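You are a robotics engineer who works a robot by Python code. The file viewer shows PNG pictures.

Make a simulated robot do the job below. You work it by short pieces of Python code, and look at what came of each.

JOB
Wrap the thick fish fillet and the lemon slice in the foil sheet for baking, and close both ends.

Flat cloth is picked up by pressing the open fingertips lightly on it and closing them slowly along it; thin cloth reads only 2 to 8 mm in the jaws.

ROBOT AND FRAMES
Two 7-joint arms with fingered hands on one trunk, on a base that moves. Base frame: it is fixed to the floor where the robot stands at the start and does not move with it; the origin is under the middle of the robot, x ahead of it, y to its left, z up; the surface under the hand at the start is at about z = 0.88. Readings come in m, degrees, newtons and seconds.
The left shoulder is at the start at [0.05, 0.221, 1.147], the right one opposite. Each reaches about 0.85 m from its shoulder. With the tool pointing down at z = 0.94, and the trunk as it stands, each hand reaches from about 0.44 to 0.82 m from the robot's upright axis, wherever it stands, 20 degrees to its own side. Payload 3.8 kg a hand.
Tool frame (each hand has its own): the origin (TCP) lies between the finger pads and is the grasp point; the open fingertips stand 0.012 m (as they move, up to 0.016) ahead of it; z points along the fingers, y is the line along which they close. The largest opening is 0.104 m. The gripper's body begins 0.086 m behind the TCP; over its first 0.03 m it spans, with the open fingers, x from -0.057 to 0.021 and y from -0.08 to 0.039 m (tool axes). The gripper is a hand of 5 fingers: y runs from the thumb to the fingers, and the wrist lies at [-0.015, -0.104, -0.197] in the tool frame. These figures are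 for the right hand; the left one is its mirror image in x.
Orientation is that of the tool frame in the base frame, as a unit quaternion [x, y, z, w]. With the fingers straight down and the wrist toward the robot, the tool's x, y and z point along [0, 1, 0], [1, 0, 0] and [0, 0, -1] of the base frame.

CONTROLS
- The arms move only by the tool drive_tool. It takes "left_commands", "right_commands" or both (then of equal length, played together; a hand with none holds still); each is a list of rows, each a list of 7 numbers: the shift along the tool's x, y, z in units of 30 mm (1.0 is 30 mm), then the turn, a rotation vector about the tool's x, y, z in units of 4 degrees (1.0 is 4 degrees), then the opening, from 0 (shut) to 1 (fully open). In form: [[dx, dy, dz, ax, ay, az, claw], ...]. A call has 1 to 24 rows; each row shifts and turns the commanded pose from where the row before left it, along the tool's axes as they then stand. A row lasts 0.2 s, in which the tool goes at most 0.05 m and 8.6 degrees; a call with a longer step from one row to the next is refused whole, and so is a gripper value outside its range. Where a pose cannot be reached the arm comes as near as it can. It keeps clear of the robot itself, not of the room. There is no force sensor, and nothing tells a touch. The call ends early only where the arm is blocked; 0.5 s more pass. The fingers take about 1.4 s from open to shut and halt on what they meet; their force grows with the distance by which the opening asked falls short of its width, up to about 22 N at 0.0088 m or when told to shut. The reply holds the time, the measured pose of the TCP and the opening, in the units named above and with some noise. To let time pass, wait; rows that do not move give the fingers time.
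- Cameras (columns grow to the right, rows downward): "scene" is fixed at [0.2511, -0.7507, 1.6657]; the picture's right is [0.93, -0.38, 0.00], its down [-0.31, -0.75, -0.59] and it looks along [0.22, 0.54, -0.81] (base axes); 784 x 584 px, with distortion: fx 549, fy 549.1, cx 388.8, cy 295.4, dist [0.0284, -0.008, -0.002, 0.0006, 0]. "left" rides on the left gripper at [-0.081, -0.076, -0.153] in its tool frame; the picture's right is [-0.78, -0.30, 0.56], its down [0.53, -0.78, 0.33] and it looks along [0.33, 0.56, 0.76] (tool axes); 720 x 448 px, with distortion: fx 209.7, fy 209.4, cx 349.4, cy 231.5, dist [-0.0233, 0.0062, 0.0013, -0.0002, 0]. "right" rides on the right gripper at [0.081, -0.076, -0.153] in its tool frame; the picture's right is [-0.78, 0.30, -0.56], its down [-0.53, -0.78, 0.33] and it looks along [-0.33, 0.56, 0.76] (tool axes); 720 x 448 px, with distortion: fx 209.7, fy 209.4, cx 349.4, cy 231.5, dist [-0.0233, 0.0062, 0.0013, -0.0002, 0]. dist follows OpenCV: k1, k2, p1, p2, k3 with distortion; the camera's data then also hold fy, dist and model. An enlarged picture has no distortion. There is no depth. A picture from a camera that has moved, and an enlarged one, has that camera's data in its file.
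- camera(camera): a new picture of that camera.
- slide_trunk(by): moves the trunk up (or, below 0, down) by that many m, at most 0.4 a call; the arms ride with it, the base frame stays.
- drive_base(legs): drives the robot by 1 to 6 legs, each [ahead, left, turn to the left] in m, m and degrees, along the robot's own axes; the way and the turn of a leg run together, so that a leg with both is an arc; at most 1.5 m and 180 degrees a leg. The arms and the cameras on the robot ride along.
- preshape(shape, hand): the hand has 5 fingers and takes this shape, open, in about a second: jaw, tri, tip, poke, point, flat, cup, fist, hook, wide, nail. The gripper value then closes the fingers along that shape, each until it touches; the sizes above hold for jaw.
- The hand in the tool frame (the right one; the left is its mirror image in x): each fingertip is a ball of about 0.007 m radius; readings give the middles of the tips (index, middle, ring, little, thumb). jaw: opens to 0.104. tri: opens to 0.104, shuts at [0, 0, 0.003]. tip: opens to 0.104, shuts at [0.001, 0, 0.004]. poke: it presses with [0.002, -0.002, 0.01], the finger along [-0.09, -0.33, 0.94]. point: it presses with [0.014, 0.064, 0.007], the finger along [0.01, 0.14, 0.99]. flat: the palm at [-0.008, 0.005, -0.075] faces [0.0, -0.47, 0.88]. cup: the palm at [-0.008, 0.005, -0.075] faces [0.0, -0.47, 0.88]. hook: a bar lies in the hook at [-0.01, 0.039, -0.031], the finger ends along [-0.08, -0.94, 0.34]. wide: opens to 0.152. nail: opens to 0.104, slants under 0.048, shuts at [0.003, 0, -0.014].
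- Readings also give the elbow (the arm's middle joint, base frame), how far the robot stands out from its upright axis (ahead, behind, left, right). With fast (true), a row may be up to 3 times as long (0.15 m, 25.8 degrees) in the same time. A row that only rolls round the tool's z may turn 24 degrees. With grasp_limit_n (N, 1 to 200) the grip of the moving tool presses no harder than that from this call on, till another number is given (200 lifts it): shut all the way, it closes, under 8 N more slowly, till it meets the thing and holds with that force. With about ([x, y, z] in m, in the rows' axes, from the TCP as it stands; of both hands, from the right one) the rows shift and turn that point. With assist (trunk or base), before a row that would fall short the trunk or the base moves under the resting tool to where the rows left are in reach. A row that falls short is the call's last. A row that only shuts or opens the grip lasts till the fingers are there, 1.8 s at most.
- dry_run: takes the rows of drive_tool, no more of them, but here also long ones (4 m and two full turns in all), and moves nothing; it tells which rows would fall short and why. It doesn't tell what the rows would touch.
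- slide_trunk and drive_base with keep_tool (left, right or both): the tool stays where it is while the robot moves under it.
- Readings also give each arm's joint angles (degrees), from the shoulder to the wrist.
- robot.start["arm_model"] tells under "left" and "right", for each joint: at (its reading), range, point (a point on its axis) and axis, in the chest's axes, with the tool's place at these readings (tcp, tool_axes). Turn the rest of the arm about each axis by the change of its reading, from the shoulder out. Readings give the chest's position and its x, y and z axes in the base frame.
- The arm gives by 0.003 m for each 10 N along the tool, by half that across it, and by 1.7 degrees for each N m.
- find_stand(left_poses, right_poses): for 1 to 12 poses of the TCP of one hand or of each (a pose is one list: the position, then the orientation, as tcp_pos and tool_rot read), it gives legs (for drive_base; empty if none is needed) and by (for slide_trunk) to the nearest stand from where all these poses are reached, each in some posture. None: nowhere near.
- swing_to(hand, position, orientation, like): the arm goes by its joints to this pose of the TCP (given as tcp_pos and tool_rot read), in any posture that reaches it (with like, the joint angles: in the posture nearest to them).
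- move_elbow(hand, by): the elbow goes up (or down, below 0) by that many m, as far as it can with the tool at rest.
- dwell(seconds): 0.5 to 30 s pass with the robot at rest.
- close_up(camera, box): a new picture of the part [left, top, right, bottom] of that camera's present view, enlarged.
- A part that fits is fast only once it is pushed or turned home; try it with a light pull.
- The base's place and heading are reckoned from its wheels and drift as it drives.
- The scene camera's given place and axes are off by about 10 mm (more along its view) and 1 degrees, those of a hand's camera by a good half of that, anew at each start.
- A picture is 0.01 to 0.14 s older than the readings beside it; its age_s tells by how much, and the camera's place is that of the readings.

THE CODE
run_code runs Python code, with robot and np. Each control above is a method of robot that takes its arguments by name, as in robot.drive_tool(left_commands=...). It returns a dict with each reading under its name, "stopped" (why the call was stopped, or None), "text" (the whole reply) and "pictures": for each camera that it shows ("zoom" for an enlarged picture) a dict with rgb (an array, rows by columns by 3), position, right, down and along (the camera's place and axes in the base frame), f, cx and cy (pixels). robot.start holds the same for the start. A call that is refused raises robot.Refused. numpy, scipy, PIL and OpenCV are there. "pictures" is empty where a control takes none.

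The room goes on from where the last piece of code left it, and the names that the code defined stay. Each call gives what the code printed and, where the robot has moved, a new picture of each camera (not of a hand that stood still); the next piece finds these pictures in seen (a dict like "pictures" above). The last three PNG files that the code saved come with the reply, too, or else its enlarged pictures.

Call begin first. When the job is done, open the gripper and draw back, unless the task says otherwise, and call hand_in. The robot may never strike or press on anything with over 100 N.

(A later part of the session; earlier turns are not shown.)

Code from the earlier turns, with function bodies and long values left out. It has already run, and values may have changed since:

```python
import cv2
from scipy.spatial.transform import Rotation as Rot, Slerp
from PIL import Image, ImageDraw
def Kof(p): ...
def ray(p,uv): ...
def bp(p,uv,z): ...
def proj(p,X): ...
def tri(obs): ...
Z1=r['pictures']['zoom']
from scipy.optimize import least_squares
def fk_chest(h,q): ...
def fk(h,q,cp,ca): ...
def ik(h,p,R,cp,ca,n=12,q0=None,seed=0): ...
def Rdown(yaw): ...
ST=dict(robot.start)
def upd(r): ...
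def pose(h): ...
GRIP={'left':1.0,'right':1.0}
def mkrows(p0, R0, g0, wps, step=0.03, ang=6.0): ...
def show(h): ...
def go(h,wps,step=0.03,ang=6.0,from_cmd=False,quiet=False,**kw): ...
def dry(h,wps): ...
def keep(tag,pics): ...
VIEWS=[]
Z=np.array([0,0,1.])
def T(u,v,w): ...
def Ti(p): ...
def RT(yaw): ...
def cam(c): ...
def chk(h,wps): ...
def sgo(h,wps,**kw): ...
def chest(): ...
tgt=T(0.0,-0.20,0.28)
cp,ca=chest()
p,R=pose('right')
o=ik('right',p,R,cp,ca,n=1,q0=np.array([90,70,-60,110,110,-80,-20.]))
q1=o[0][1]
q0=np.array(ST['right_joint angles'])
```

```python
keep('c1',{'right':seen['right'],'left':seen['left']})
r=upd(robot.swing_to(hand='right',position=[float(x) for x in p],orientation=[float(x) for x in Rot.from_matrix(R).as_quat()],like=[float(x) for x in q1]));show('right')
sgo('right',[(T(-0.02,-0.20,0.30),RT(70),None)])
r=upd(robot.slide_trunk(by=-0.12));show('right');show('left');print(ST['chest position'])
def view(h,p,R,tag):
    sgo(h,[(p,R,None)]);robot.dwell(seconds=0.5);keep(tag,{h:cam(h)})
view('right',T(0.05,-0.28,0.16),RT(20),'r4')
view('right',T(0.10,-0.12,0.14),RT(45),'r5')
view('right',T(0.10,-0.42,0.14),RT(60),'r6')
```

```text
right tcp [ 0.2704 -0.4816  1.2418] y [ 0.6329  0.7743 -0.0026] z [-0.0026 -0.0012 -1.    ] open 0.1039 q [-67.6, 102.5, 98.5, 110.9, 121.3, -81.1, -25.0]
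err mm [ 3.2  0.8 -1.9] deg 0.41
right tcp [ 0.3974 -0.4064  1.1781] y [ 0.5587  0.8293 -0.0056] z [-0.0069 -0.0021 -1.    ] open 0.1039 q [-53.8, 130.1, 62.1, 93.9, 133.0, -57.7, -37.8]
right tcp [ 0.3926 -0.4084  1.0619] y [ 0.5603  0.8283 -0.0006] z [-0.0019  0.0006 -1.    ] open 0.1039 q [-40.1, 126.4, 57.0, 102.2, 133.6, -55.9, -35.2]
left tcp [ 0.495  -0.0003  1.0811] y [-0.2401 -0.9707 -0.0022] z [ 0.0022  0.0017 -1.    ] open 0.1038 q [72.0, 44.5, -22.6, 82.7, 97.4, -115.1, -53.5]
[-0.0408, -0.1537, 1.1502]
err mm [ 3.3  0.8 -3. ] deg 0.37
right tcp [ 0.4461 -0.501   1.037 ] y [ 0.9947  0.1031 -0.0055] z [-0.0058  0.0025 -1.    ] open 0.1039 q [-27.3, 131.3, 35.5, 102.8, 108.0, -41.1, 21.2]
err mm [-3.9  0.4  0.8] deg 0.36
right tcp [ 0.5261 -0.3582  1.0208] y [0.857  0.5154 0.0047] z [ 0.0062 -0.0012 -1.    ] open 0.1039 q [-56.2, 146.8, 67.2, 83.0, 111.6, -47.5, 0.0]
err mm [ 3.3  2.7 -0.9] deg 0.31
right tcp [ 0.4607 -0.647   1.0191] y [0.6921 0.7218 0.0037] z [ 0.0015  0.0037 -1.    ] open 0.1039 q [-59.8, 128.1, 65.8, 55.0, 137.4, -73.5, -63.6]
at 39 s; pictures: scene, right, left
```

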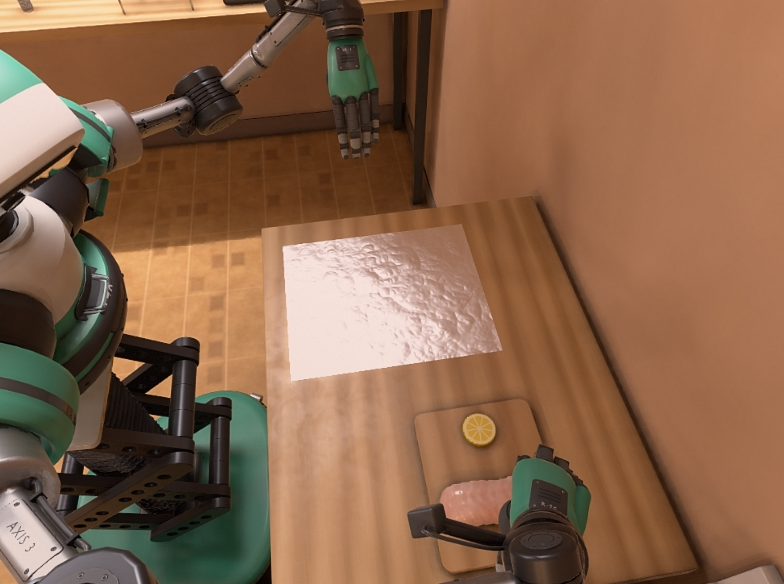

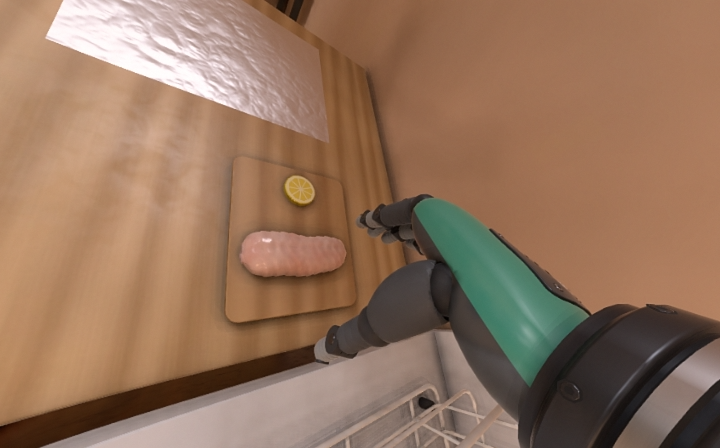

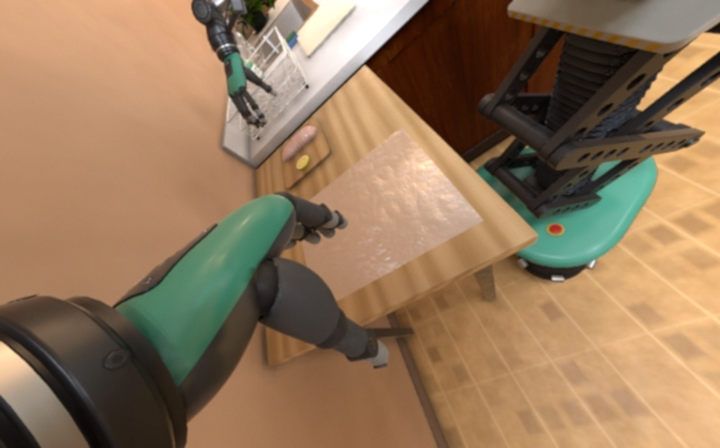

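```python
keep('l2',{'left':seen['left']})
def sat(rgb):
    f=rgb.astype(np.float32)+1
    return (f[...,2]/f[...,0])
def find_corner(p,uv,rad=16):
    S=cv2.GaussianBlur(np.clip(sat(p['rgb']),0.45,0.72),(0,0),0.8)
    H,W=S.shape;u,v=np.round(uv).astype(int)
    if not(6<u<W-6 and 6<v<H-6): return None
    e=cv2.cornerMinEigenVal(S,5,3)
    u0,v0=max(u-rad,0),max(v-rad,0)
    w=e[v0:v+rad,u0:u+rad];j,i=np.unravel_index(w.argmax(),w.shape)
    c=cv2.cornerSubPix(S,np.array([[[u0+i,v0+j]]],np.float32),(5,5),(1,1),(3,50,0.01))
    return c[0,0].astype(float)
def find_lemon(p,uv,rad=30):
    hsv=cv2.cvtColor(p['rgb'],cv2.COLOR_RGB2HSV)
    m=((hsv[...,0]>=17)&(hsv[...,0]<35)&(hsv[...,1]>165)).astype(np.uint8)
    return m
PT={'NL':T(-0.175,0.145,0),'FL':T(0.175,0.145,0),'FR':T(0.175,-0.145,0),'NR':T(-0.175,-0.145,0)}
tiles=[];OBS=[]
for i,vw in enumerate(VIEWS):
    p=vw['p'];row=[]
    for k,X in list(PT.items())+[('LE',np.array([0.492,-0.509,0.9]))]:
        uv=proj(p,X)[0];c=find_corner(p,uv) if k!='LE' else uv
        H,W=p['rgb'].shape[:2]
        t=np.zeros((120,120,3),np.uint8)
        if c is not None and 0<c[0]<W and 0<c[1]<H:
            M=np.array([[3,0,60-3*c[0]],[0,3,60-3*c[1]]],float)
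            t=cv2.warpAffine(p['rgb'],M,(120,120),flags=cv2.INTER_CUBIC)
            cv2.circle(t,(60,60),2,(0,0,255),-1)
            OBS.append((i,k,c))
        cv2.putText(t,f"{i}{vw['cam'][0]} {k}",(2,12),0,0.45,(0,255,0),1);row.append(t)
    tiles.append(np.vstack(row))
Image.fromarray(np.hstack(tiles)).save('m.png');print(len(VIEWS))
```

```text
13
at 39 s; pictures: m.png
```

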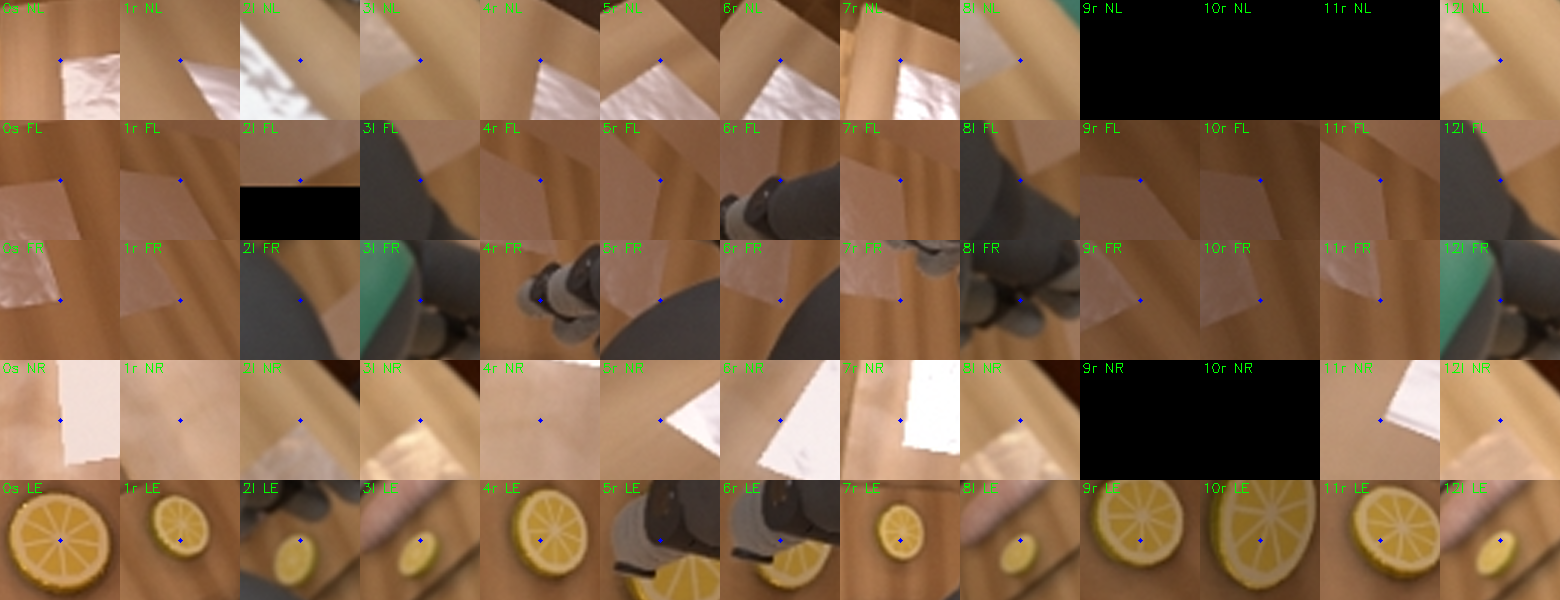

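```python
man={'NL':{0:(61,63),1:(181,62),3:(421,60),4:(540,63),5:(660,64),6:(780,64),7:(900,62),8:(1020,60),12:(1498,61)},
'FL':{0:(62,179),1:(182,179),4:(541,179),5:(662,179),7:(901,179),8:(1030,179),9:(1141,179),10:(1260,179),11:(1381,180)},
'FR':{0:(61,301),1:(182,301),6:(781,305),7:(900,302),9:(1142,300),10:(1261,301),11:(1381,301)},
'NR':{0:(66,465),2:(303,425),3:(421,425),5:(665,421),6:(757,465),7:(903,446),8:(1021,425),11:(1386,419),12:(1500,430)},
'LE':{0:(60,538),1:(182,525),2:(296,559),3:(419,553),4:(553,530),7:(901,531),8:(1019,553),9:(1141,519),10:(1268,510),11:(1400,527),12:(1497,552)}}
names=list(man);OB=[]
for i,k,c in OBS:
    if i in man[k]:
        x,y=man[k][i];OB.append((i,k,np.array(c)+(np.array([x-120*i-60,y-120*names.index(k)-60]))/3))
def corr(p,x):
    q=dict(p);A=np.stack([p['right'],p['down'],p['along']],1)
    uu,_,vv=np.linalg.svd(A);A=uu@vv
    q['position']=p['position']+A@x[:3];A=A@Rot.from_rotvec(x[3:6]).as_matrix()
    q['right'],q['down'],q['along']=A.T;return q
cams=['scene','left','right'];nv=len(VIEWS)
def unpack(x):
    C={c:x[6*i:6*i+6] for i,c in enumerate(cams)};P={k:x[18+3*i:21+3*i] for i,k in enumerate(names)}
    return C,P,x[33:].reshape(nv,6)
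def res(x):
    C,P,D=unpack(x);r=[]
    for i,k,c in OB:
        vw=VIEWS[i];q=corr(vw['p'],C[vw['cam']]+D[i]);r+=list((proj(q,P[k])[0]-c)/0.6)
    r+=list(C['scene']/[.012,.012,.02,.015,.015,.015])
    for c in('left','right'): r+=list(C[c]/[.004,.004,.006,.007,.007,.007])
    r+=list((D/[.0007,.0007,.0007,.002,.002,.002]).ravel())
    zs=[P[k][2] for k in names[:4]];r+=list((np.array(zs)-np.mean(zs))/0.0005)
    return np.array(r)
x0=np.r_[np.zeros(18),np.concatenate([PT[k] for k in names[:4]]),[0.492,-0.509,0.9],np.zeros(6*nv)]
o=least_squares(res,x0,loss='soft_l1',x_scale=0.01)
CAL,PP,D=unpack(o.x)
print(CAL);print({k:(v,Ti(v)) for k,v in PP.items()})
print(np.round(res(o.x)[:2*len(OB)]*0.6,1))
cov=np.linalg.inv(o.jac.T@o.jac);print(np.sqrt(np.diag(cov))[:33])
for a,b in(('NL','FL'),('NR','FR'),('NR','NL'),('FR','FL')):
    d=PP[b]-PP[a];print(a,b,np.linalg.norm(d),np.degrees(np.arctan2(d[1],d[0])))
```

```text
{'scene': array([ 0.0082, -0.0042, -0.0017,  0.0065,  0.0043,  0.0125]), 'left': array([-0.0045, -0.0022,  0.0041,  0.01  , -0.0002, -0.0133]), 'right': array([-0.0021, -0.0022,  0.0032, -0.0062,  0.0123, -0.0146])}
{'NL': (array([ 0.3405, -0.0285,  0.8804]), array([-0.1637,  0.1545,  0.0004])), 'FL': (array([ 0.6827, -0.1102,  0.8803]), array([0.1881, 0.158 , 0.0003])), 'FR': (array([ 0.6124, -0.3933,  0.8805]), array([ 0.1883, -0.1338,  0.0005])), 'NR': (array([ 0.2727, -0.3108,  0.8802]), array([-0.1613, -0.1358,  0.0002])), 'LE': (array([ 0.5039, -0.5056,  0.9026]), array([ 0.1102, -0.269 ,  0.0226]))}
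[-0.1 -0.2 -0.1  0.3  0.2 -0.2  0.1 -0.  -0.1  0.2  0.   0.  -0.4 -0.3  0.1  0.3  0.3  0.  -0.4 -0.4  0.1 -0.  -0.3  0.2  0.  -0.2  0.1  0.4 -0.1 -0.1  0.1
  0.2 -0.3 -0.2 -0.2  0.  -0.7  0.   0.4  0.  -0.3 -0.2  0.2  0.8  0.2 -0.4  0.1  0.2  0.2  0.1  0.1 -0.3  0.1 -0.   0.1  0.2 -0.2  0.2  0.2 -0.1  0.  -0.4
 -0.   0.5  0.3 -0.  -0.5  0.2  0.2 -0.6  0.2 -0.4 -0.2 -0.3  0.1  0.8  0.2 -0.1 -0.1  0.2 -0.1  0.3 -0.3 -0.2  0.2  0.1  1.  -1.2 -0.2  0.9]
[0.0064 0.0063 0.0049 0.0064 0.0066 0.0053 0.0039 0.0032 0.004  0.0051 0.0051 0.0051 0.003  0.0021 0.0037 0.0031 0.0032 0.0036 0.0022 0.002  0.0048 0.0023
 0.0022 0.0048 0.0017 0.0018 0.0048 0.0017 0.0015 0.0048 0.0016 0.0015 0.0048]
NL FL 0.3518220335055174 -13.432759091499646
NR FR 0.34956175953603186 -13.659157739338943
NR NL 0.290347820255941 76.48481681621318
FR FL 0.2917410801798433 76.04074876973168
at 39 s; pictures: none, as the robot has not moved
```

```python
TH=-13.6
U=np.array([np.cos(np.radians(TH)),np.sin(np.radians(TH)),0]);V=np.array([-U[1],U[0],0])
O=np.mean([PP[k] for k in names[:4]],0);O[2]=0.88;print(O)
def C(p,c): return corr(p,CAL[c])
def cam(c):
    return C(upd(robot.camera(camera=c))['pictures'][c],c)
def zoom(c,box):
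    return C(upd(robot.close_up(camera=c,box=[int(b) for b in box]))['pictures']['zoom'],c)
def zoomat(c,X,half,base=None):
    p=base or cam(c);uv=proj(p,X)[0];H,W=p['rgb'].shape[:2]
    hw=half;hh=half*H/W
    u=np.clip(uv[0],hw,W-hw);v=np.clip(uv[1],hh,H-hh)
    return zoom(c,[u-hw,v-hh,u+hw,v+hh])
ZR=zoom('right',[190,140,400,335])
Z1c=C(Z1,'scene')
print('lemon',Ti(PP['LE']))
for zz in (0.905,0.915):
    print(zz,'fish scene',Ti(bp(Z1c,[[229,375],[528,325],[375,302],[385,420],[275,312],[290,432],[470,284],[475,395]],zz)))
```

```text
[ 0.4771 -0.2107  0.88  ]
lemon [ 0.0954 -0.2803  0.0226]
0.905 fish scene [[ 0.0148 -0.3809  0.025 ]
 [ 0.1674 -0.3815  0.025 ]
 [ 0.0951 -0.358   0.025 ]
 [ 0.0844 -0.4136  0.025 ]
 [ 0.0442 -0.3547  0.025 ]
 [ 0.0379 -0.4116  0.025 ]
 [ 0.1452 -0.357   0.025 ]
 [ 0.1308 -0.4096  0.025 ]]
0.915 fish scene [[ 0.0135 -0.3835  0.035 ]
 [ 0.1641 -0.3841  0.035 ]
 [ 0.0928 -0.3609  0.035 ]
 [ 0.0822 -0.4158  0.035 ]
 [ 0.0425 -0.3576  0.035 ]
 [ 0.0364 -0.4137  0.035 ]
 [ 0.1422 -0.3599  0.035 ]
 [ 0.128  -0.4117  0.035 ]]
at 39 s; pictures: 051_zoom.png
```

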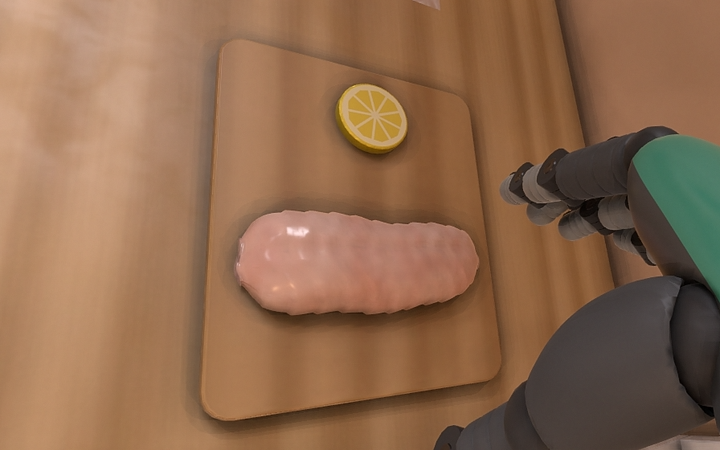

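```python
for a,b in (((163,124),(226,41)),((463,80),(463,98)),((595,490),(497,378)),((243,552),(208,412))):
    X,e=tri([(Z1c,a),(ZR,b)]);print(Ti(X),e)
R6=C(VIEWS[11]['p'],'right');L2=C(VIEWS[12]['p'],'left');L3=C(VIEWS[8]['p'],'left')
ZL=zoom('left',[200,10,380,190])
view('right',T(-0.02,-0.34,0.06),RT(5),'r7')
p=cam('right');ZR2=zoomat('right',T(0.09,-0.36,0.03),90,p)
```

```text
[ 0.0105 -0.2364  0.0024] [0.00012863306836161142, 0.00012863306836154978]
[ 0.1795 -0.2429  0.0148] [0.0004933040544630184, 0.0004933040544633076]
[ 0.1759 -0.4584  0.0168] [0.00026906395083189835, 0.00026906395083195966]
[ 0.0096 -0.4539 -0.0076] [0.0017487838960312519, 0.0017487838960311697]
err mm [ 0.6 -3.   0.3] deg 0.5
right tcp [ 0.3783 -0.5395  0.9403] y [ 0.9883 -0.1523  0.0048] z [ 0.0037 -0.0074 -1.    ] open 0.1039 q [-35.2, 110.2, 36.8, 119.9, 69.2, -48.6, 51.6]
at 42 s; pictures: scene, right, 052_zoom.png, 058_zoom.png
```

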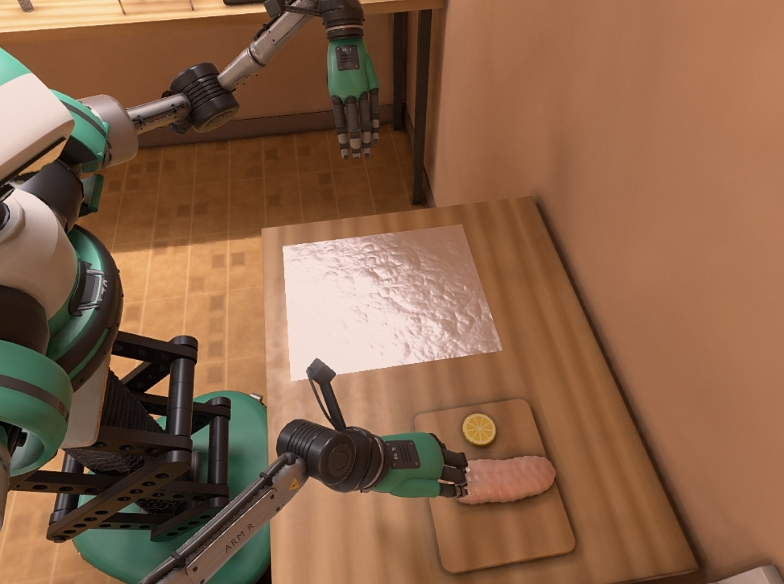

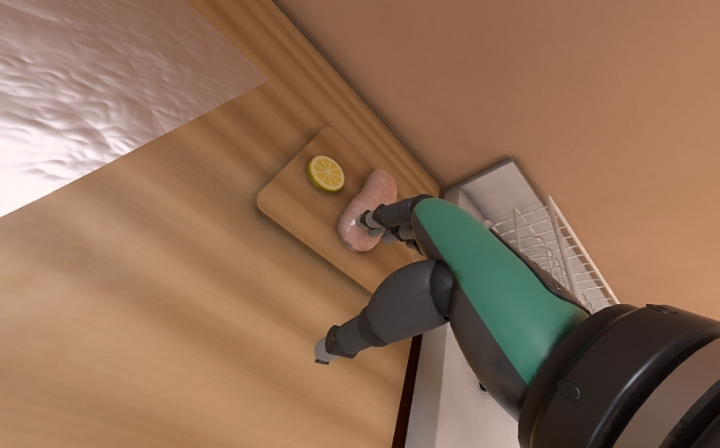

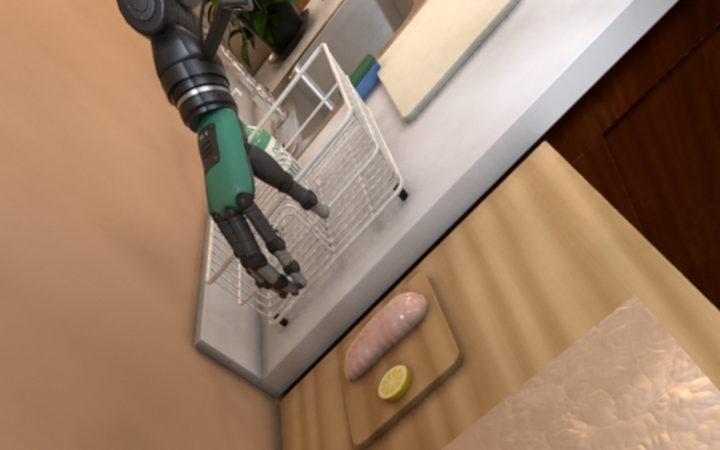

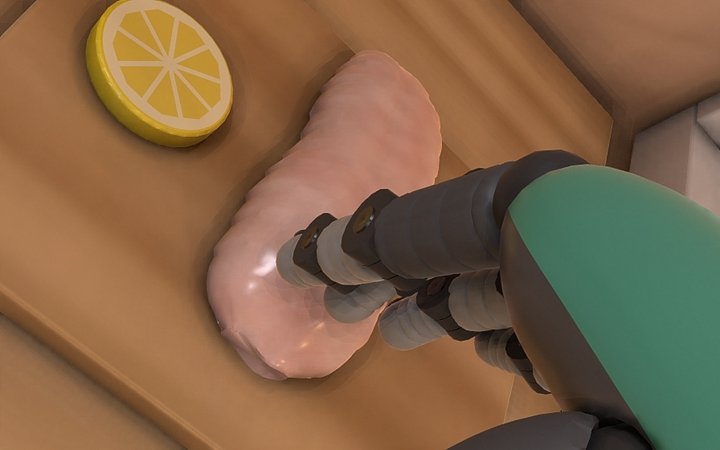

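```python
p,R=pose('right')
ZS0=zoom('scene',[400,400,600,550])
go('right',[(p+[0,0,0.08],None,None)],step=0.015)
ZS=zoom('scene',[400,400,600,550])
p=cam('right');ZR3=zoomat('right',T(0.09,-0.36,0.03),80,p)
```

```text
err mm [-0.4 -0.3  1.4] deg 0.36
right tcp [ 0.3779 -0.5398  1.0217] y [ 0.9883 -0.1523 -0.0011] z [-0.0017 -0.0041 -1.    ] open 0.1039 q [-26.3, 110.7, 40.8, 117.7, 82.6, -57.1, 43.1]
at 44 s; pictures: scene, right, 060_zoom.png, 062_zoom.png, 064_zoom.png
```

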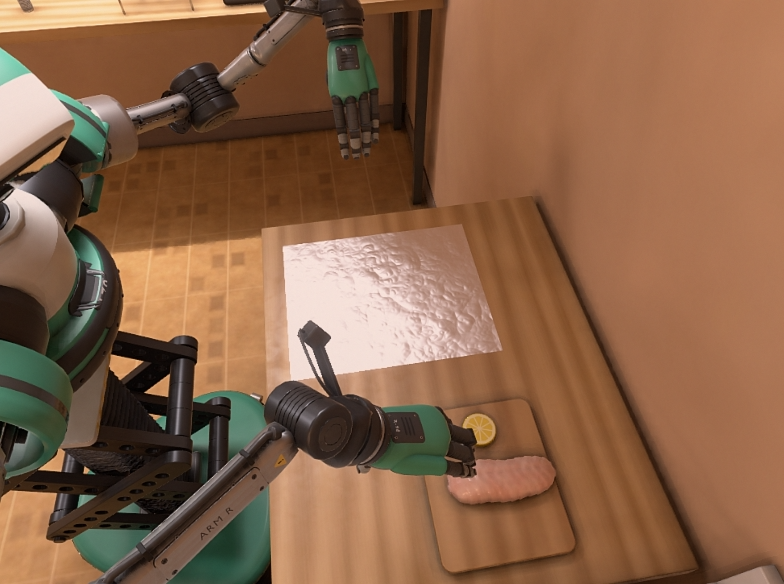

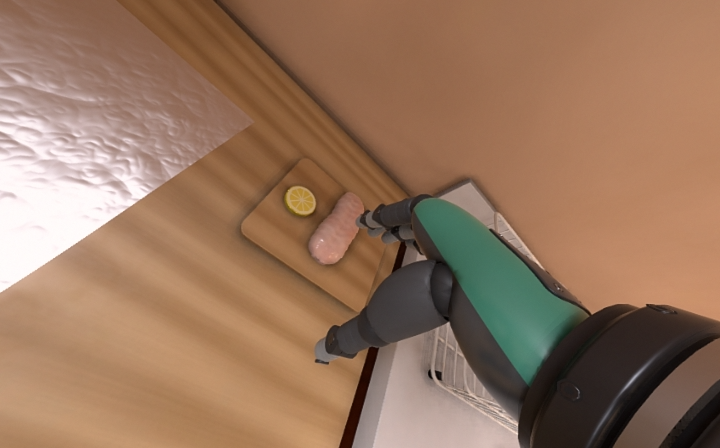

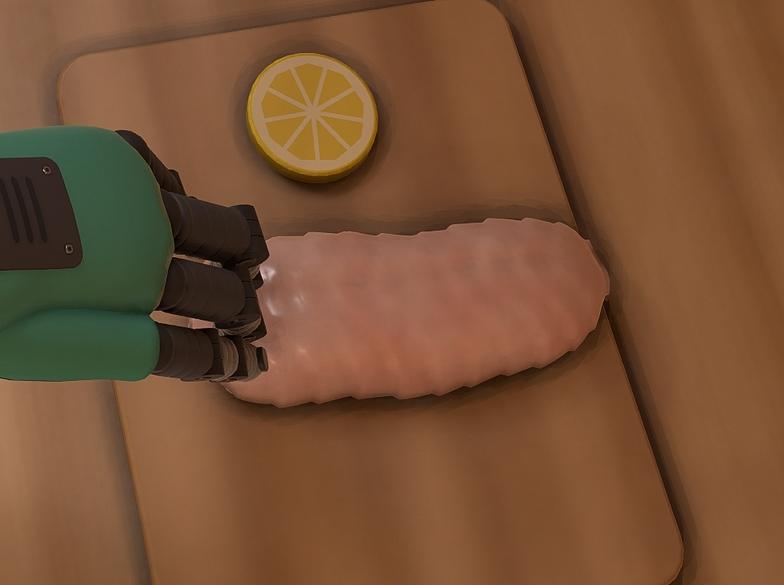

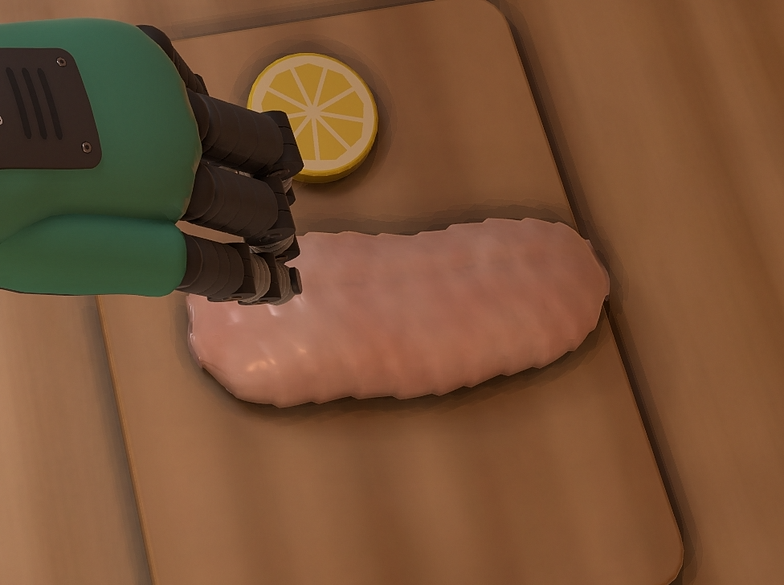

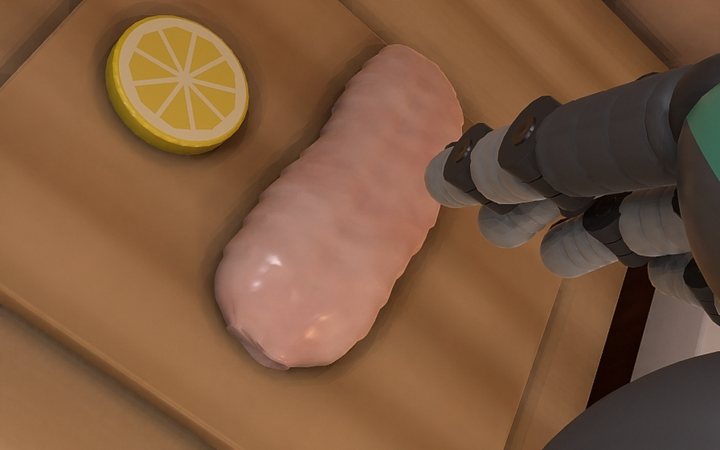

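```python
HV=[ZR3]
FC=T(0.105,-0.35,0.03)
sgo('right',[(T(0.0,-0.34,0.16),None,None),(T(0.16,-0.30,0.15),RT(20),None)]);robot.dwell(seconds=0.5)
p=cam('right');HV.append(zoomat('right',FC,95,p))
sgo('right',[(T(0.14,-0.17,0.13),RT(-35),None)]);robot.dwell(seconds=0.5)
p=cam('right');HV.append(zoomat('right',FC,95,p))
p=cam('left');HV.append(zoomat('left',FC,60,p))
HV.append(zoom('scene',[400,400,600,550]))
def fishmask(rgb):
    f=rgb.astype(float)+1
    return f
Image.fromarray(np.vstack([np.hstack([HV[1]['rgb'][:448],HV[2]['rgb'][:448]]),np.hstack([HV[3]['rgb'][:448],HV[4]['rgb'][100:548,:720]])])).save('m.png')
print([h['rgb'].shape for h in HV])
```

```text
err mm [-2.5 -0.1 -0.2] deg 0.27
right tcp [ 0.5595 -0.54    1.0298] y [ 0.9936  0.113  -0.0042] z [-0.0043  0.0012 -1.    ] open 0.1039 q [-55.1, 142.8, 57.4, 65.9, 114.6, -48.2, 1.8]
right hand would fall short: row 2, 3 (row 2: joint 1, 2 at its end (1 is at the shoulder); short by 0.021 m and 8.0 degrees; another posture of the arm reaches the last pose; with assist the robot looks for a place from which the rows are in reach)
right fingertips at the last pose, as now bent (base frame): [[0.619, -0.448, 1.007], [0.606, -0.46, 1.006], [0.594, -0.471, 1.01], [0.581, -0.479, 1.029], [0.537, -0.364, 1.007]]
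Traceback (most recent call last):
  File "code18", line 6, in <module>
    sgo('right',[(T(0.14,-0.17,0.13),RT(-35),None)]);robot.dwell(seconds=0.5)
    ~~~^^^^^^^^^^^^^^^^^^^^^^^^^^^^^^^^^^^^^^^^^^^^^
  File "code8", line 21, in sgo
    raise RuntimeError('not reachable')
RuntimeError: not reachable
at 46 s; pictures: scene, right, 070_zoom.png
```

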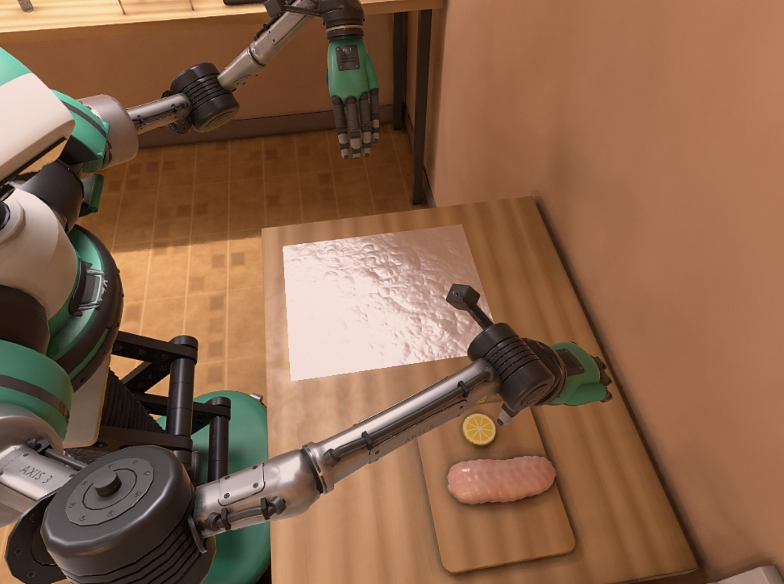

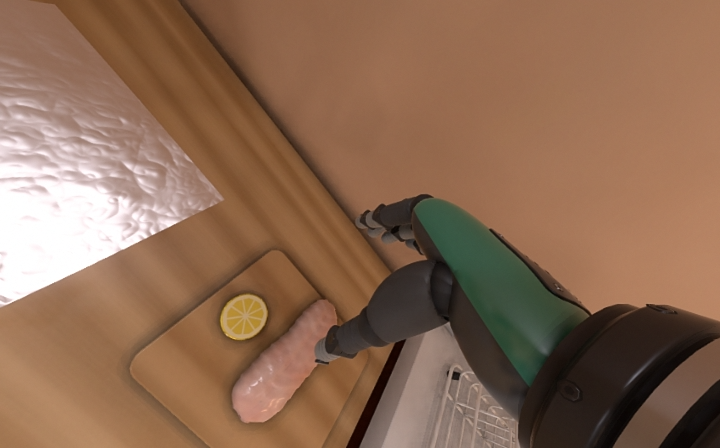

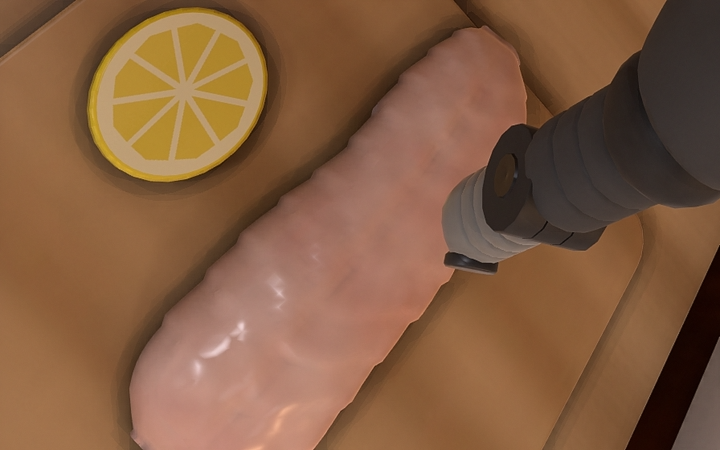

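```python
p=cam('left');HV.append(zoomat('left',FC,60,p))
HV.append(zoom('scene',[400,400,600,550]))
cp,ca=chest()
q=np.array([35,95,0,112,116,-65,0.]);pp,RR,pts=fk('right',q,cp,ca)
wr=pts[5];R=RT(35);tgt=wr-R@np.array([-0.015,-0.104,-0.197]);print(Ti(tgt))
sgo('right',[(T(0.05,-0.28,0.22),None,None),(tgt,R,None)]);print(Ti(ST['right_elbow']))
r=upd(robot.move_elbow(hand='right',by=-0.14));show('right');print(Ti(ST['right_elbow']))
```

```text
[-0.1013 -0.4132  0.24  ]
err mm [ 2.8  0.5 -3.9] deg 0.46
right tcp [ 0.2842 -0.588   1.1161] y [0.9297 0.3682 0.0067] z [ 0.0072 -0.0001 -1.    ] open 0.1039 q [-15.8, 89.7, 54.1, 112.4, 108.1, -80.5, -9.1]
[-0.4509 -0.5807  0.2737]
right tcp [ 0.2843 -0.5884  1.1165] y [0.9297 0.3682 0.0056] z [ 0.0056  0.0011 -1.    ] open 0.1039 q [-15.8, 90.0, 54.1, 112.1, 108.3, -80.6, -9.1]
[-0.4515 -0.5811  0.2771]
at 50 s; pictures: scene, right, 074_zoom.png, 075_zoom.png
```

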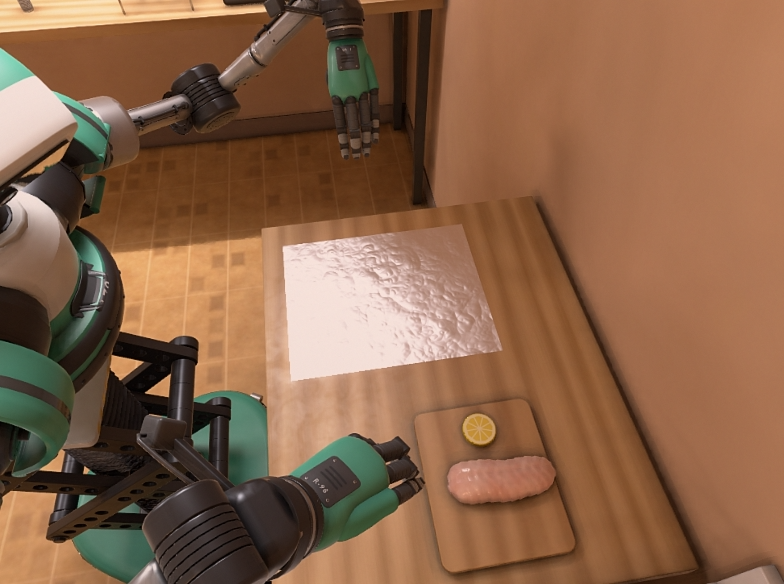

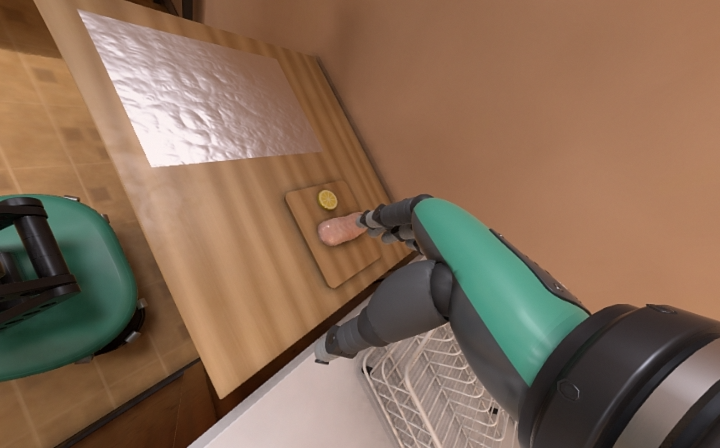

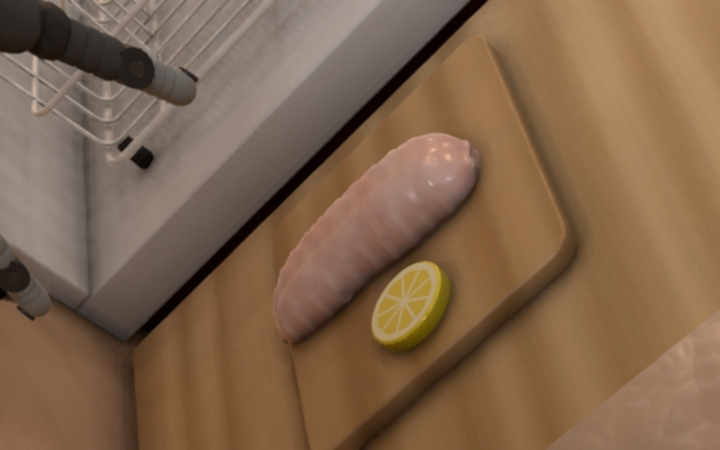

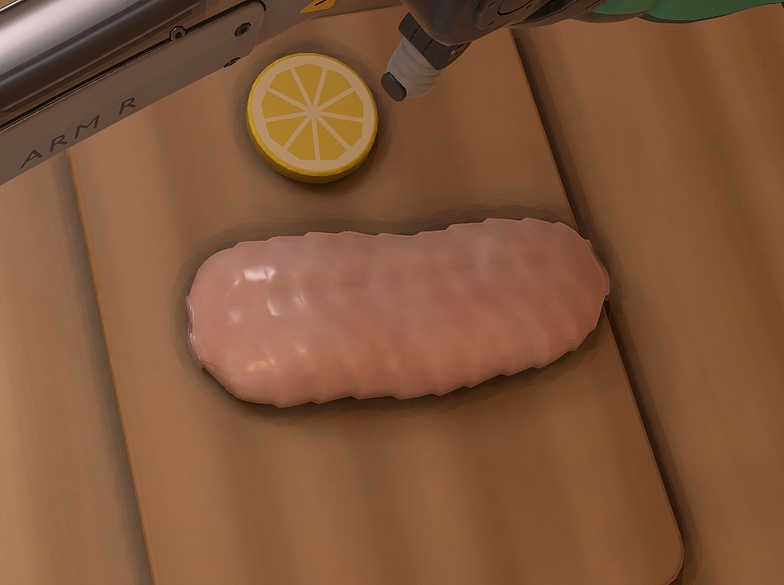

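```python
cp,ca=chest();tgt=T(-0.04,-0.15,0.26);R=RT(50)
o=ik('right',tgt,R,cp,ca,n=1,q0=np.array([90,45,-60,105,110,-80,0.]));print(o)
q1=o[0][1];q0=np.array(ST['right_joint angles'])
for a in np.linspace(0,1,7):
    pp,RR,pts=fk('right',q0+(q1-q0)*a,cp,ca);print(round(a,2),Ti(pp),Ti(pts[3]),Ti(pts[5]))
r=upd(robot.swing_to(hand='right',position=[float(x) for x in tgt],orientation=[float(x) for x in Rot.from_matrix(R).as_quat()],like=[float(x) for x in q1]));show('right')
def fmask(rgb):
    f=cv2.GaussianBlur(rgb,(0,0),1.2).astype(float)+1
    m=(((f[...,1]-f[...,2])/(f[...,0]-f[...,2]+1)<0.36)&(f[...,0]/f[...,1]>1.2)&(f[...,0]>80)).astype(np.uint8)
    m=cv2.morphologyEx(m,cv2.MORPH_OPEN,np.ones((7,7)))
    n,l,st,_=cv2.connectedComponentsWithStats(m);m=(l==1+st[1:,4].argmax()).astype(np.uint8)
    cs,_=cv2.findContours(m,cv2.RETR_EXTERNAL,cv2.CHAIN_APPROX_NONE);m[:]=0;cv2.drawContours(m,cs,-1,1,-1);return m
ms=[fmask(h['rgb']) for h in HV];ims=[]
for h,m in zip(HV,ms):
    im=h['rgb'].copy();cs,_=cv2.findContours(m,0,1);cv2.drawContours(im,cs,-1,(0,255,0),1);ims.append(cv2.resize(im,(720,450)))
Image.fromarray(np.vstack([np.hstack(ims[:2]),np.hstack(ims[2:4])])).save('m.png')
```

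```text
[(np.float64(36.49744511396803), array([108.6156,  47.0161, -69.7225, 103.7762,  97.6806, -78.5026,  10.4105]))]
0.0 [-0.0996 -0.4125  0.2386] [-0.4507 -0.5812  0.2779] [-0.1777 -0.4853  0.4352]
0.17 [-0.0933 -0.4221  0.225 ] [-0.4529 -0.581   0.2415] [-0.1777 -0.5152  0.41  ]
0.33 [-0.0758 -0.396   0.2144] [-0.4291 -0.5738  0.2089] [-0.1583 -0.5132  0.3862]
0.5 [-0.0544 -0.3396  0.2168] [-0.385  -0.5595  0.1941] [-0.1259 -0.4757  0.3793]
0.67 [-0.0404 -0.2667  0.2314] [-0.3325 -0.5387  0.2065] [-0.0967 -0.4079  0.3956]
0.83 [-0.0384 -0.1967  0.2484] [-0.287  -0.5129  0.248 ] [-0.0859 -0.3231  0.4268]
1.0 [-0.04 -0.15  0.26] [-0.2623 -0.4839  0.3124] [-0.0957 -0.2396  0.4573]
right tcp [ 0.4036 -0.3478  1.1401] y [0.8064 0.5914 0.    ] z [ 0.  0. -1.] open 0.1039 q [107.3, 46.6, -67.3, 103.6, 96.9, -80.1, 10.6]
code20:10: RuntimeWarning: divide by zero encountered in divide
  m=(((f[...,1]-f[...,2])/(f[...,0]-f[...,2]+1)<0.36)&(f[...,0]/f[...,1]>1.2)&(f[...,0]>80)).astype(np.uint8)
at 54 s; pictures: scene, right, m.png
```

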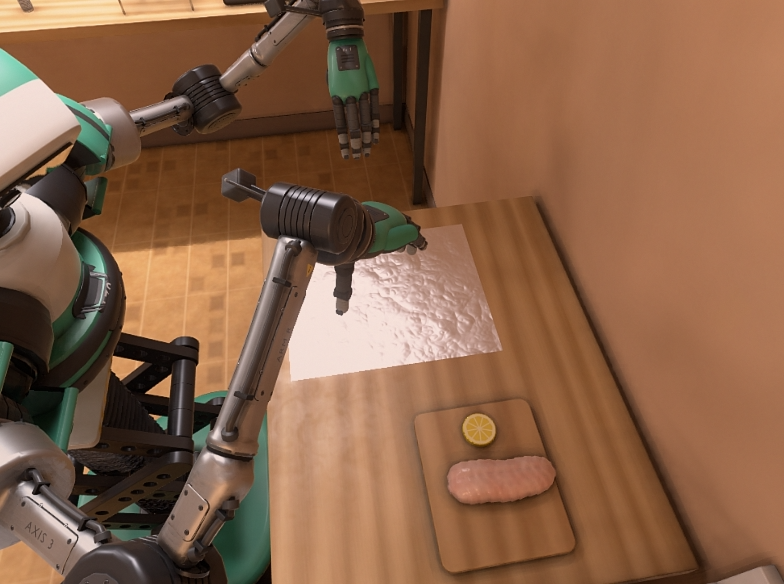

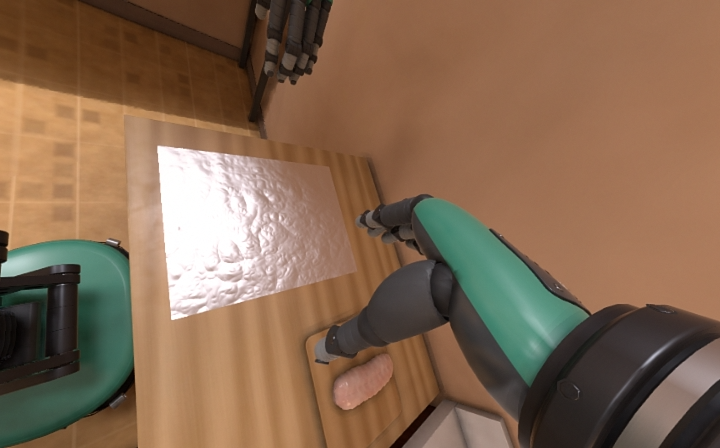

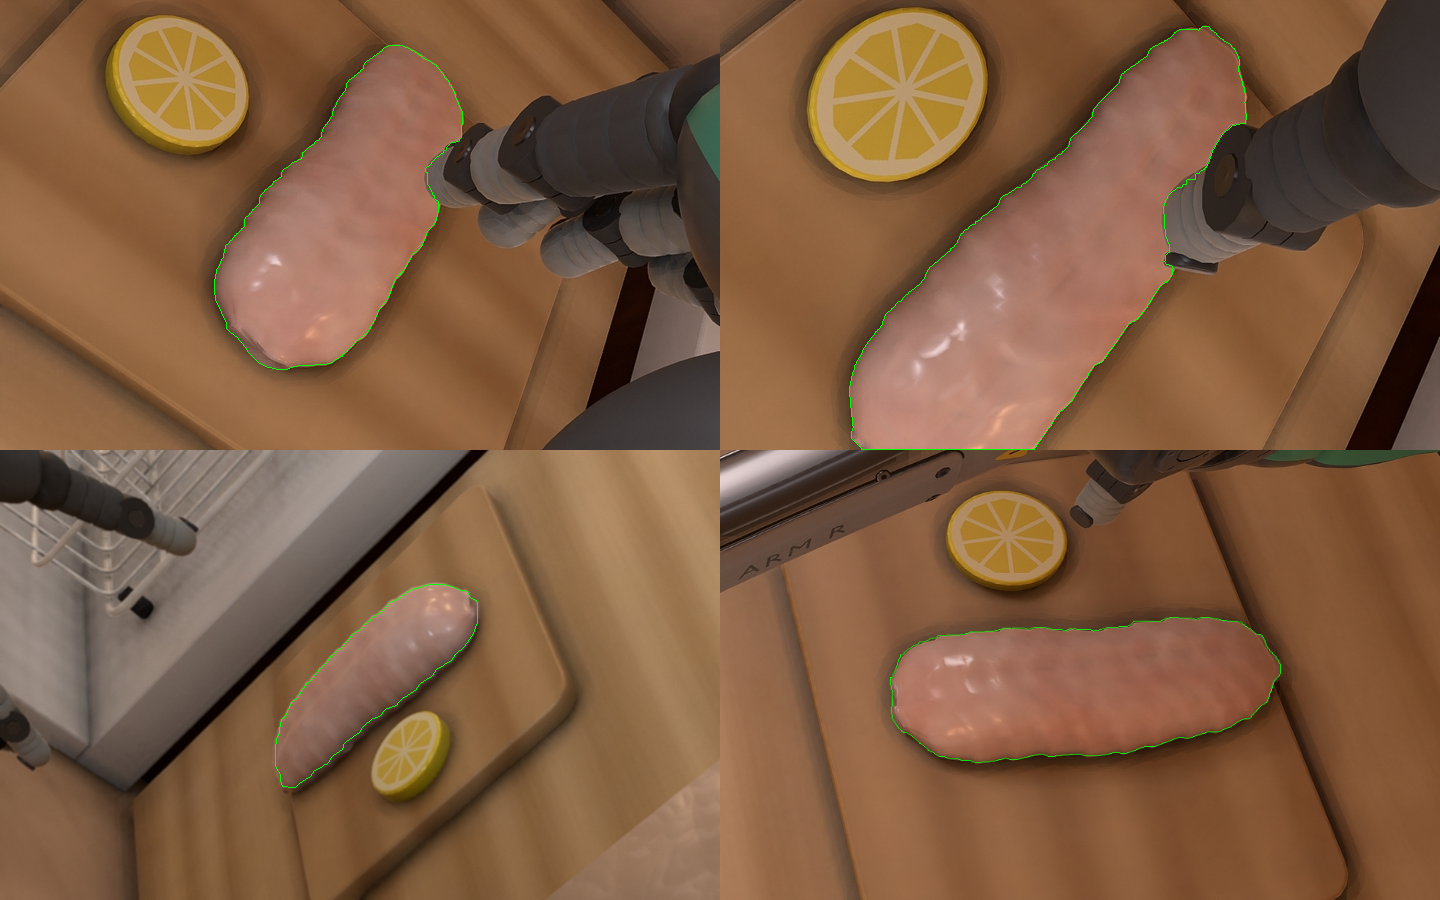

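```python
HV.append(zoomat('right',FC,60));ms.append(fmask(HV[-1]['rgb']))
hulls=[]
for m in ms:
    cs,_=cv2.findContours(m,0,1);hulls.append(cs[0][:,0,:].astype(float))
ph=np.linspace(0,2*np.pi,24,endpoint=False);ss=np.sin(np.linspace(-np.pi/2,np.pi/2,31))
def fishpts(x):
    cu,cv,yaw,Lh,w0,w1,h0,h1,zb,e,bend=x
    S,Ph=np.meshgrid(ss,ph);prof=(1-np.abs(S)**e+1e-9)**(1/2.5)
    w=(w0+w1*S)*prof;h=(h0+h1*S)
    a=S*Lh;b=w*np.cos(Ph)+bend*S**2;z=zb+h+h*prof*np.sin(Ph)
    u=cu+a*np.cos(yaw)-b*np.sin(yaw);v=cv+a*np.sin(yaw)+b*np.cos(yaw)
    return O+u.reshape(-1,1)*U+v.reshape(-1,1)*V+z.reshape(-1,1)*Z
dirs=np.stack([np.cos(ph),np.sin(ph)],1)
def rf(x):
    X=fishpts(x);r=[]
    for i in(0,2,3,4):
        h=HV[i];sc=np.linalg.norm(h['position']-FC)/h['f']*1000
        r+=list(((proj(h,X)@dirs.T).max(0)-(hulls[i]@dirs.T).max(0))*sc)
    r.append((x[8]-0.014)/0.002);return np.array(r)
o=least_squares(rf,[0.105,-0.355,0,0.075,0.028,0,0.016,0,0.014,4,0],x_scale=[.01,.01,.1,.01,.01,.01,.01,.01,.01,1,.01],loss='soft_l1');print(o.x,np.std(o.fun))
print('lemon',[Ti(tri([(HV[0],(183,77)),(HV[1],(184,92)),(HV[2],(404,302)),(HV[3],(313,114))])[0])],tri([(HV[0],(183,77)),(HV[1],(184,92)),(HV[2],(404,302)),(HV[3],(313,114))])[1])
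print(Ti(bp(HV[1],[(97,122),(268,70),(190,9),(175,181)],0.9035)))
print('rack foot',Ti(tri([(ZL,(404,196)),(C(VIEWS[7]['p'],'right'),(0,0))][:1]+[(C(VIEWS[1]['p'],'right'),(386,374))])[0]))
print(Ti(bp(ZL,[(404,196),(283,322),(545,140),(262,380)],0.93)))
```

```text
[ 0.1068 -0.3572 -0.047   0.0764  0.0304 -0.0022  0.0119  0.0003  0.0107  3.8526  0.005 ] 2.050363488739699
lemon [array([ 0.0957, -0.2806,  0.0246])] [0.0018248302418303935, 0.0009194978409607742, 0.0021736901542141634, 0.0017227143422592903]
[[ 0.0748 -0.2701  0.0235]
 [ 0.1156 -0.294   0.0235]
 [ 0.1112 -0.2629  0.0235]
 [ 0.0783 -0.298   0.0235]]
rack foot [-0.0235 -0.6025  0.0455]
[[-0.0245 -0.59    0.05  ]
 [ 0.2549 -0.5984  0.05  ]
 [-0.2036 -0.3999  0.05  ]
 [ 0.3141 -0.4984  0.05  ]]
at 54 s; pictures: 083_zoom.png
```

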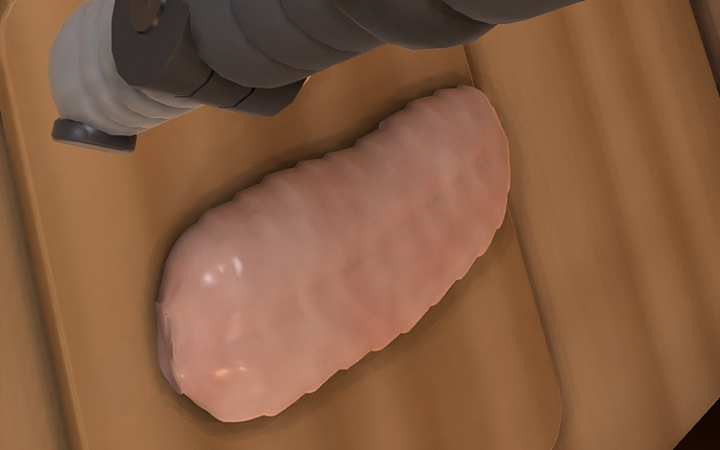

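```python
sgo('right',[(T(-0.08,-0.27,0.10),RT(90),0.5),(T(-0.08,-0.27,0.035),None,None)],step=0.02)
def avgpose(h,n=4):
    ps=[];qs=[]
    for i in range(n):
        r=upd(robot.dwell(seconds=0.5));ps.append(r[h+'_tcp_pos']);qs.append(r[h+'_tool_rot'])
    return np.mean(ps,0),Rot.from_quat(qs).mean().as_matrix(),np.std(ps,0)
print(avgpose('right'))
def nudge(h,d,g=None,n=1,**kw):
    R=pose(h)[1]
    if g is not None: GRIP[h]=g
    row=[*[float(x) for x in (R.T@np.array(d,float))/0.03/n],0,0,0,GRIP[h]]
    return upd(robot.drive_tool(**{h+'_commands':[row]*n},**kw))
for i in range(10):
    nudge('right',[0,0,-0.002]);print(i,Ti(ST['right_tcp_pos']),np.array(ST['right_fingertips'])[[0,1,4]].ravel(),ST['time'])
```

```text
err mm [ 1.1 -0.2 -1.1] deg 0.07
right tcp [ 0.3369 -0.4545  0.9139] y [0.2363 0.9717 0.    ] z [ 0.  0. -1.] open 0.052 q [73.6, 66.9, -66.1, 105.8, 111.6, -71.8, -57.4]
(array([ 0.3368, -0.4544,  0.9144]), array([[-0.9717,  0.2363,  0.002 ],
       [ 0.2363,  0.9717, -0.0002],
       [-0.002 ,  0.0002, -1.    ]]), array([0., 0., 0.]))
0 [-0.0796 -0.2698  0.0338] [ 0.0051  0.0334  0.0043 -0.0116  0.0328  0.0041 -0.0002 -0.0337  0.0034] 60.2
1 [-0.0796 -0.2703  0.0308] [ 0.0051  0.0334  0.0043 -0.0116  0.0328  0.0041 -0.0002 -0.0337  0.0034] 60.8
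2 [-0.0799 -0.2693  0.0289] [ 0.0051  0.0334  0.0043 -0.0116  0.0328  0.0041 -0.0002 -0.0337  0.0034] 61.2
3 [-0.0797 -0.2688  0.0269] [ 0.0051  0.0334  0.0043 -0.0116  0.0328  0.0041 -0.0002 -0.0337  0.0034] 61.9
4 [-0.0804 -0.2694  0.0238] [ 0.0051  0.0334  0.0043 -0.0116  0.0328  0.0041 -0.0002 -0.0337  0.0034] 62.5
5 [-0.0789 -0.2696  0.023 ] [ 0.0051  0.0334  0.0043 -0.0116  0.0328  0.0041 -0.0002 -0.0337  0.0034] 63.1
6 [-0.0792 -0.2687  0.0214] [ 0.0051  0.0334  0.0043 -0.0116  0.0328  0.0041 -0.0002 -0.0337  0.0034] 63.6
7 [-0.0803 -0.2678  0.0178] [ 0.0051  0.0334  0.0043 -0.0116  0.0328  0.0041 -0.0002 -0.0337  0.0034] 64.1
8 [-0.0809 -0.268   0.0162] [ 0.0051  0.0334  0.0043 -0.0116  0.0328  0.0041 -0.0002 -0.0337  0.0034] 64.8
9 [-0.0799 -0.2691  0.0139] [ 0.0051  0.0334  0.0043 -0.0116  0.0328  0.0041 -0.0002 -0.0337  0.0034] 65.3
at 65 s; pictures: scene, right
```

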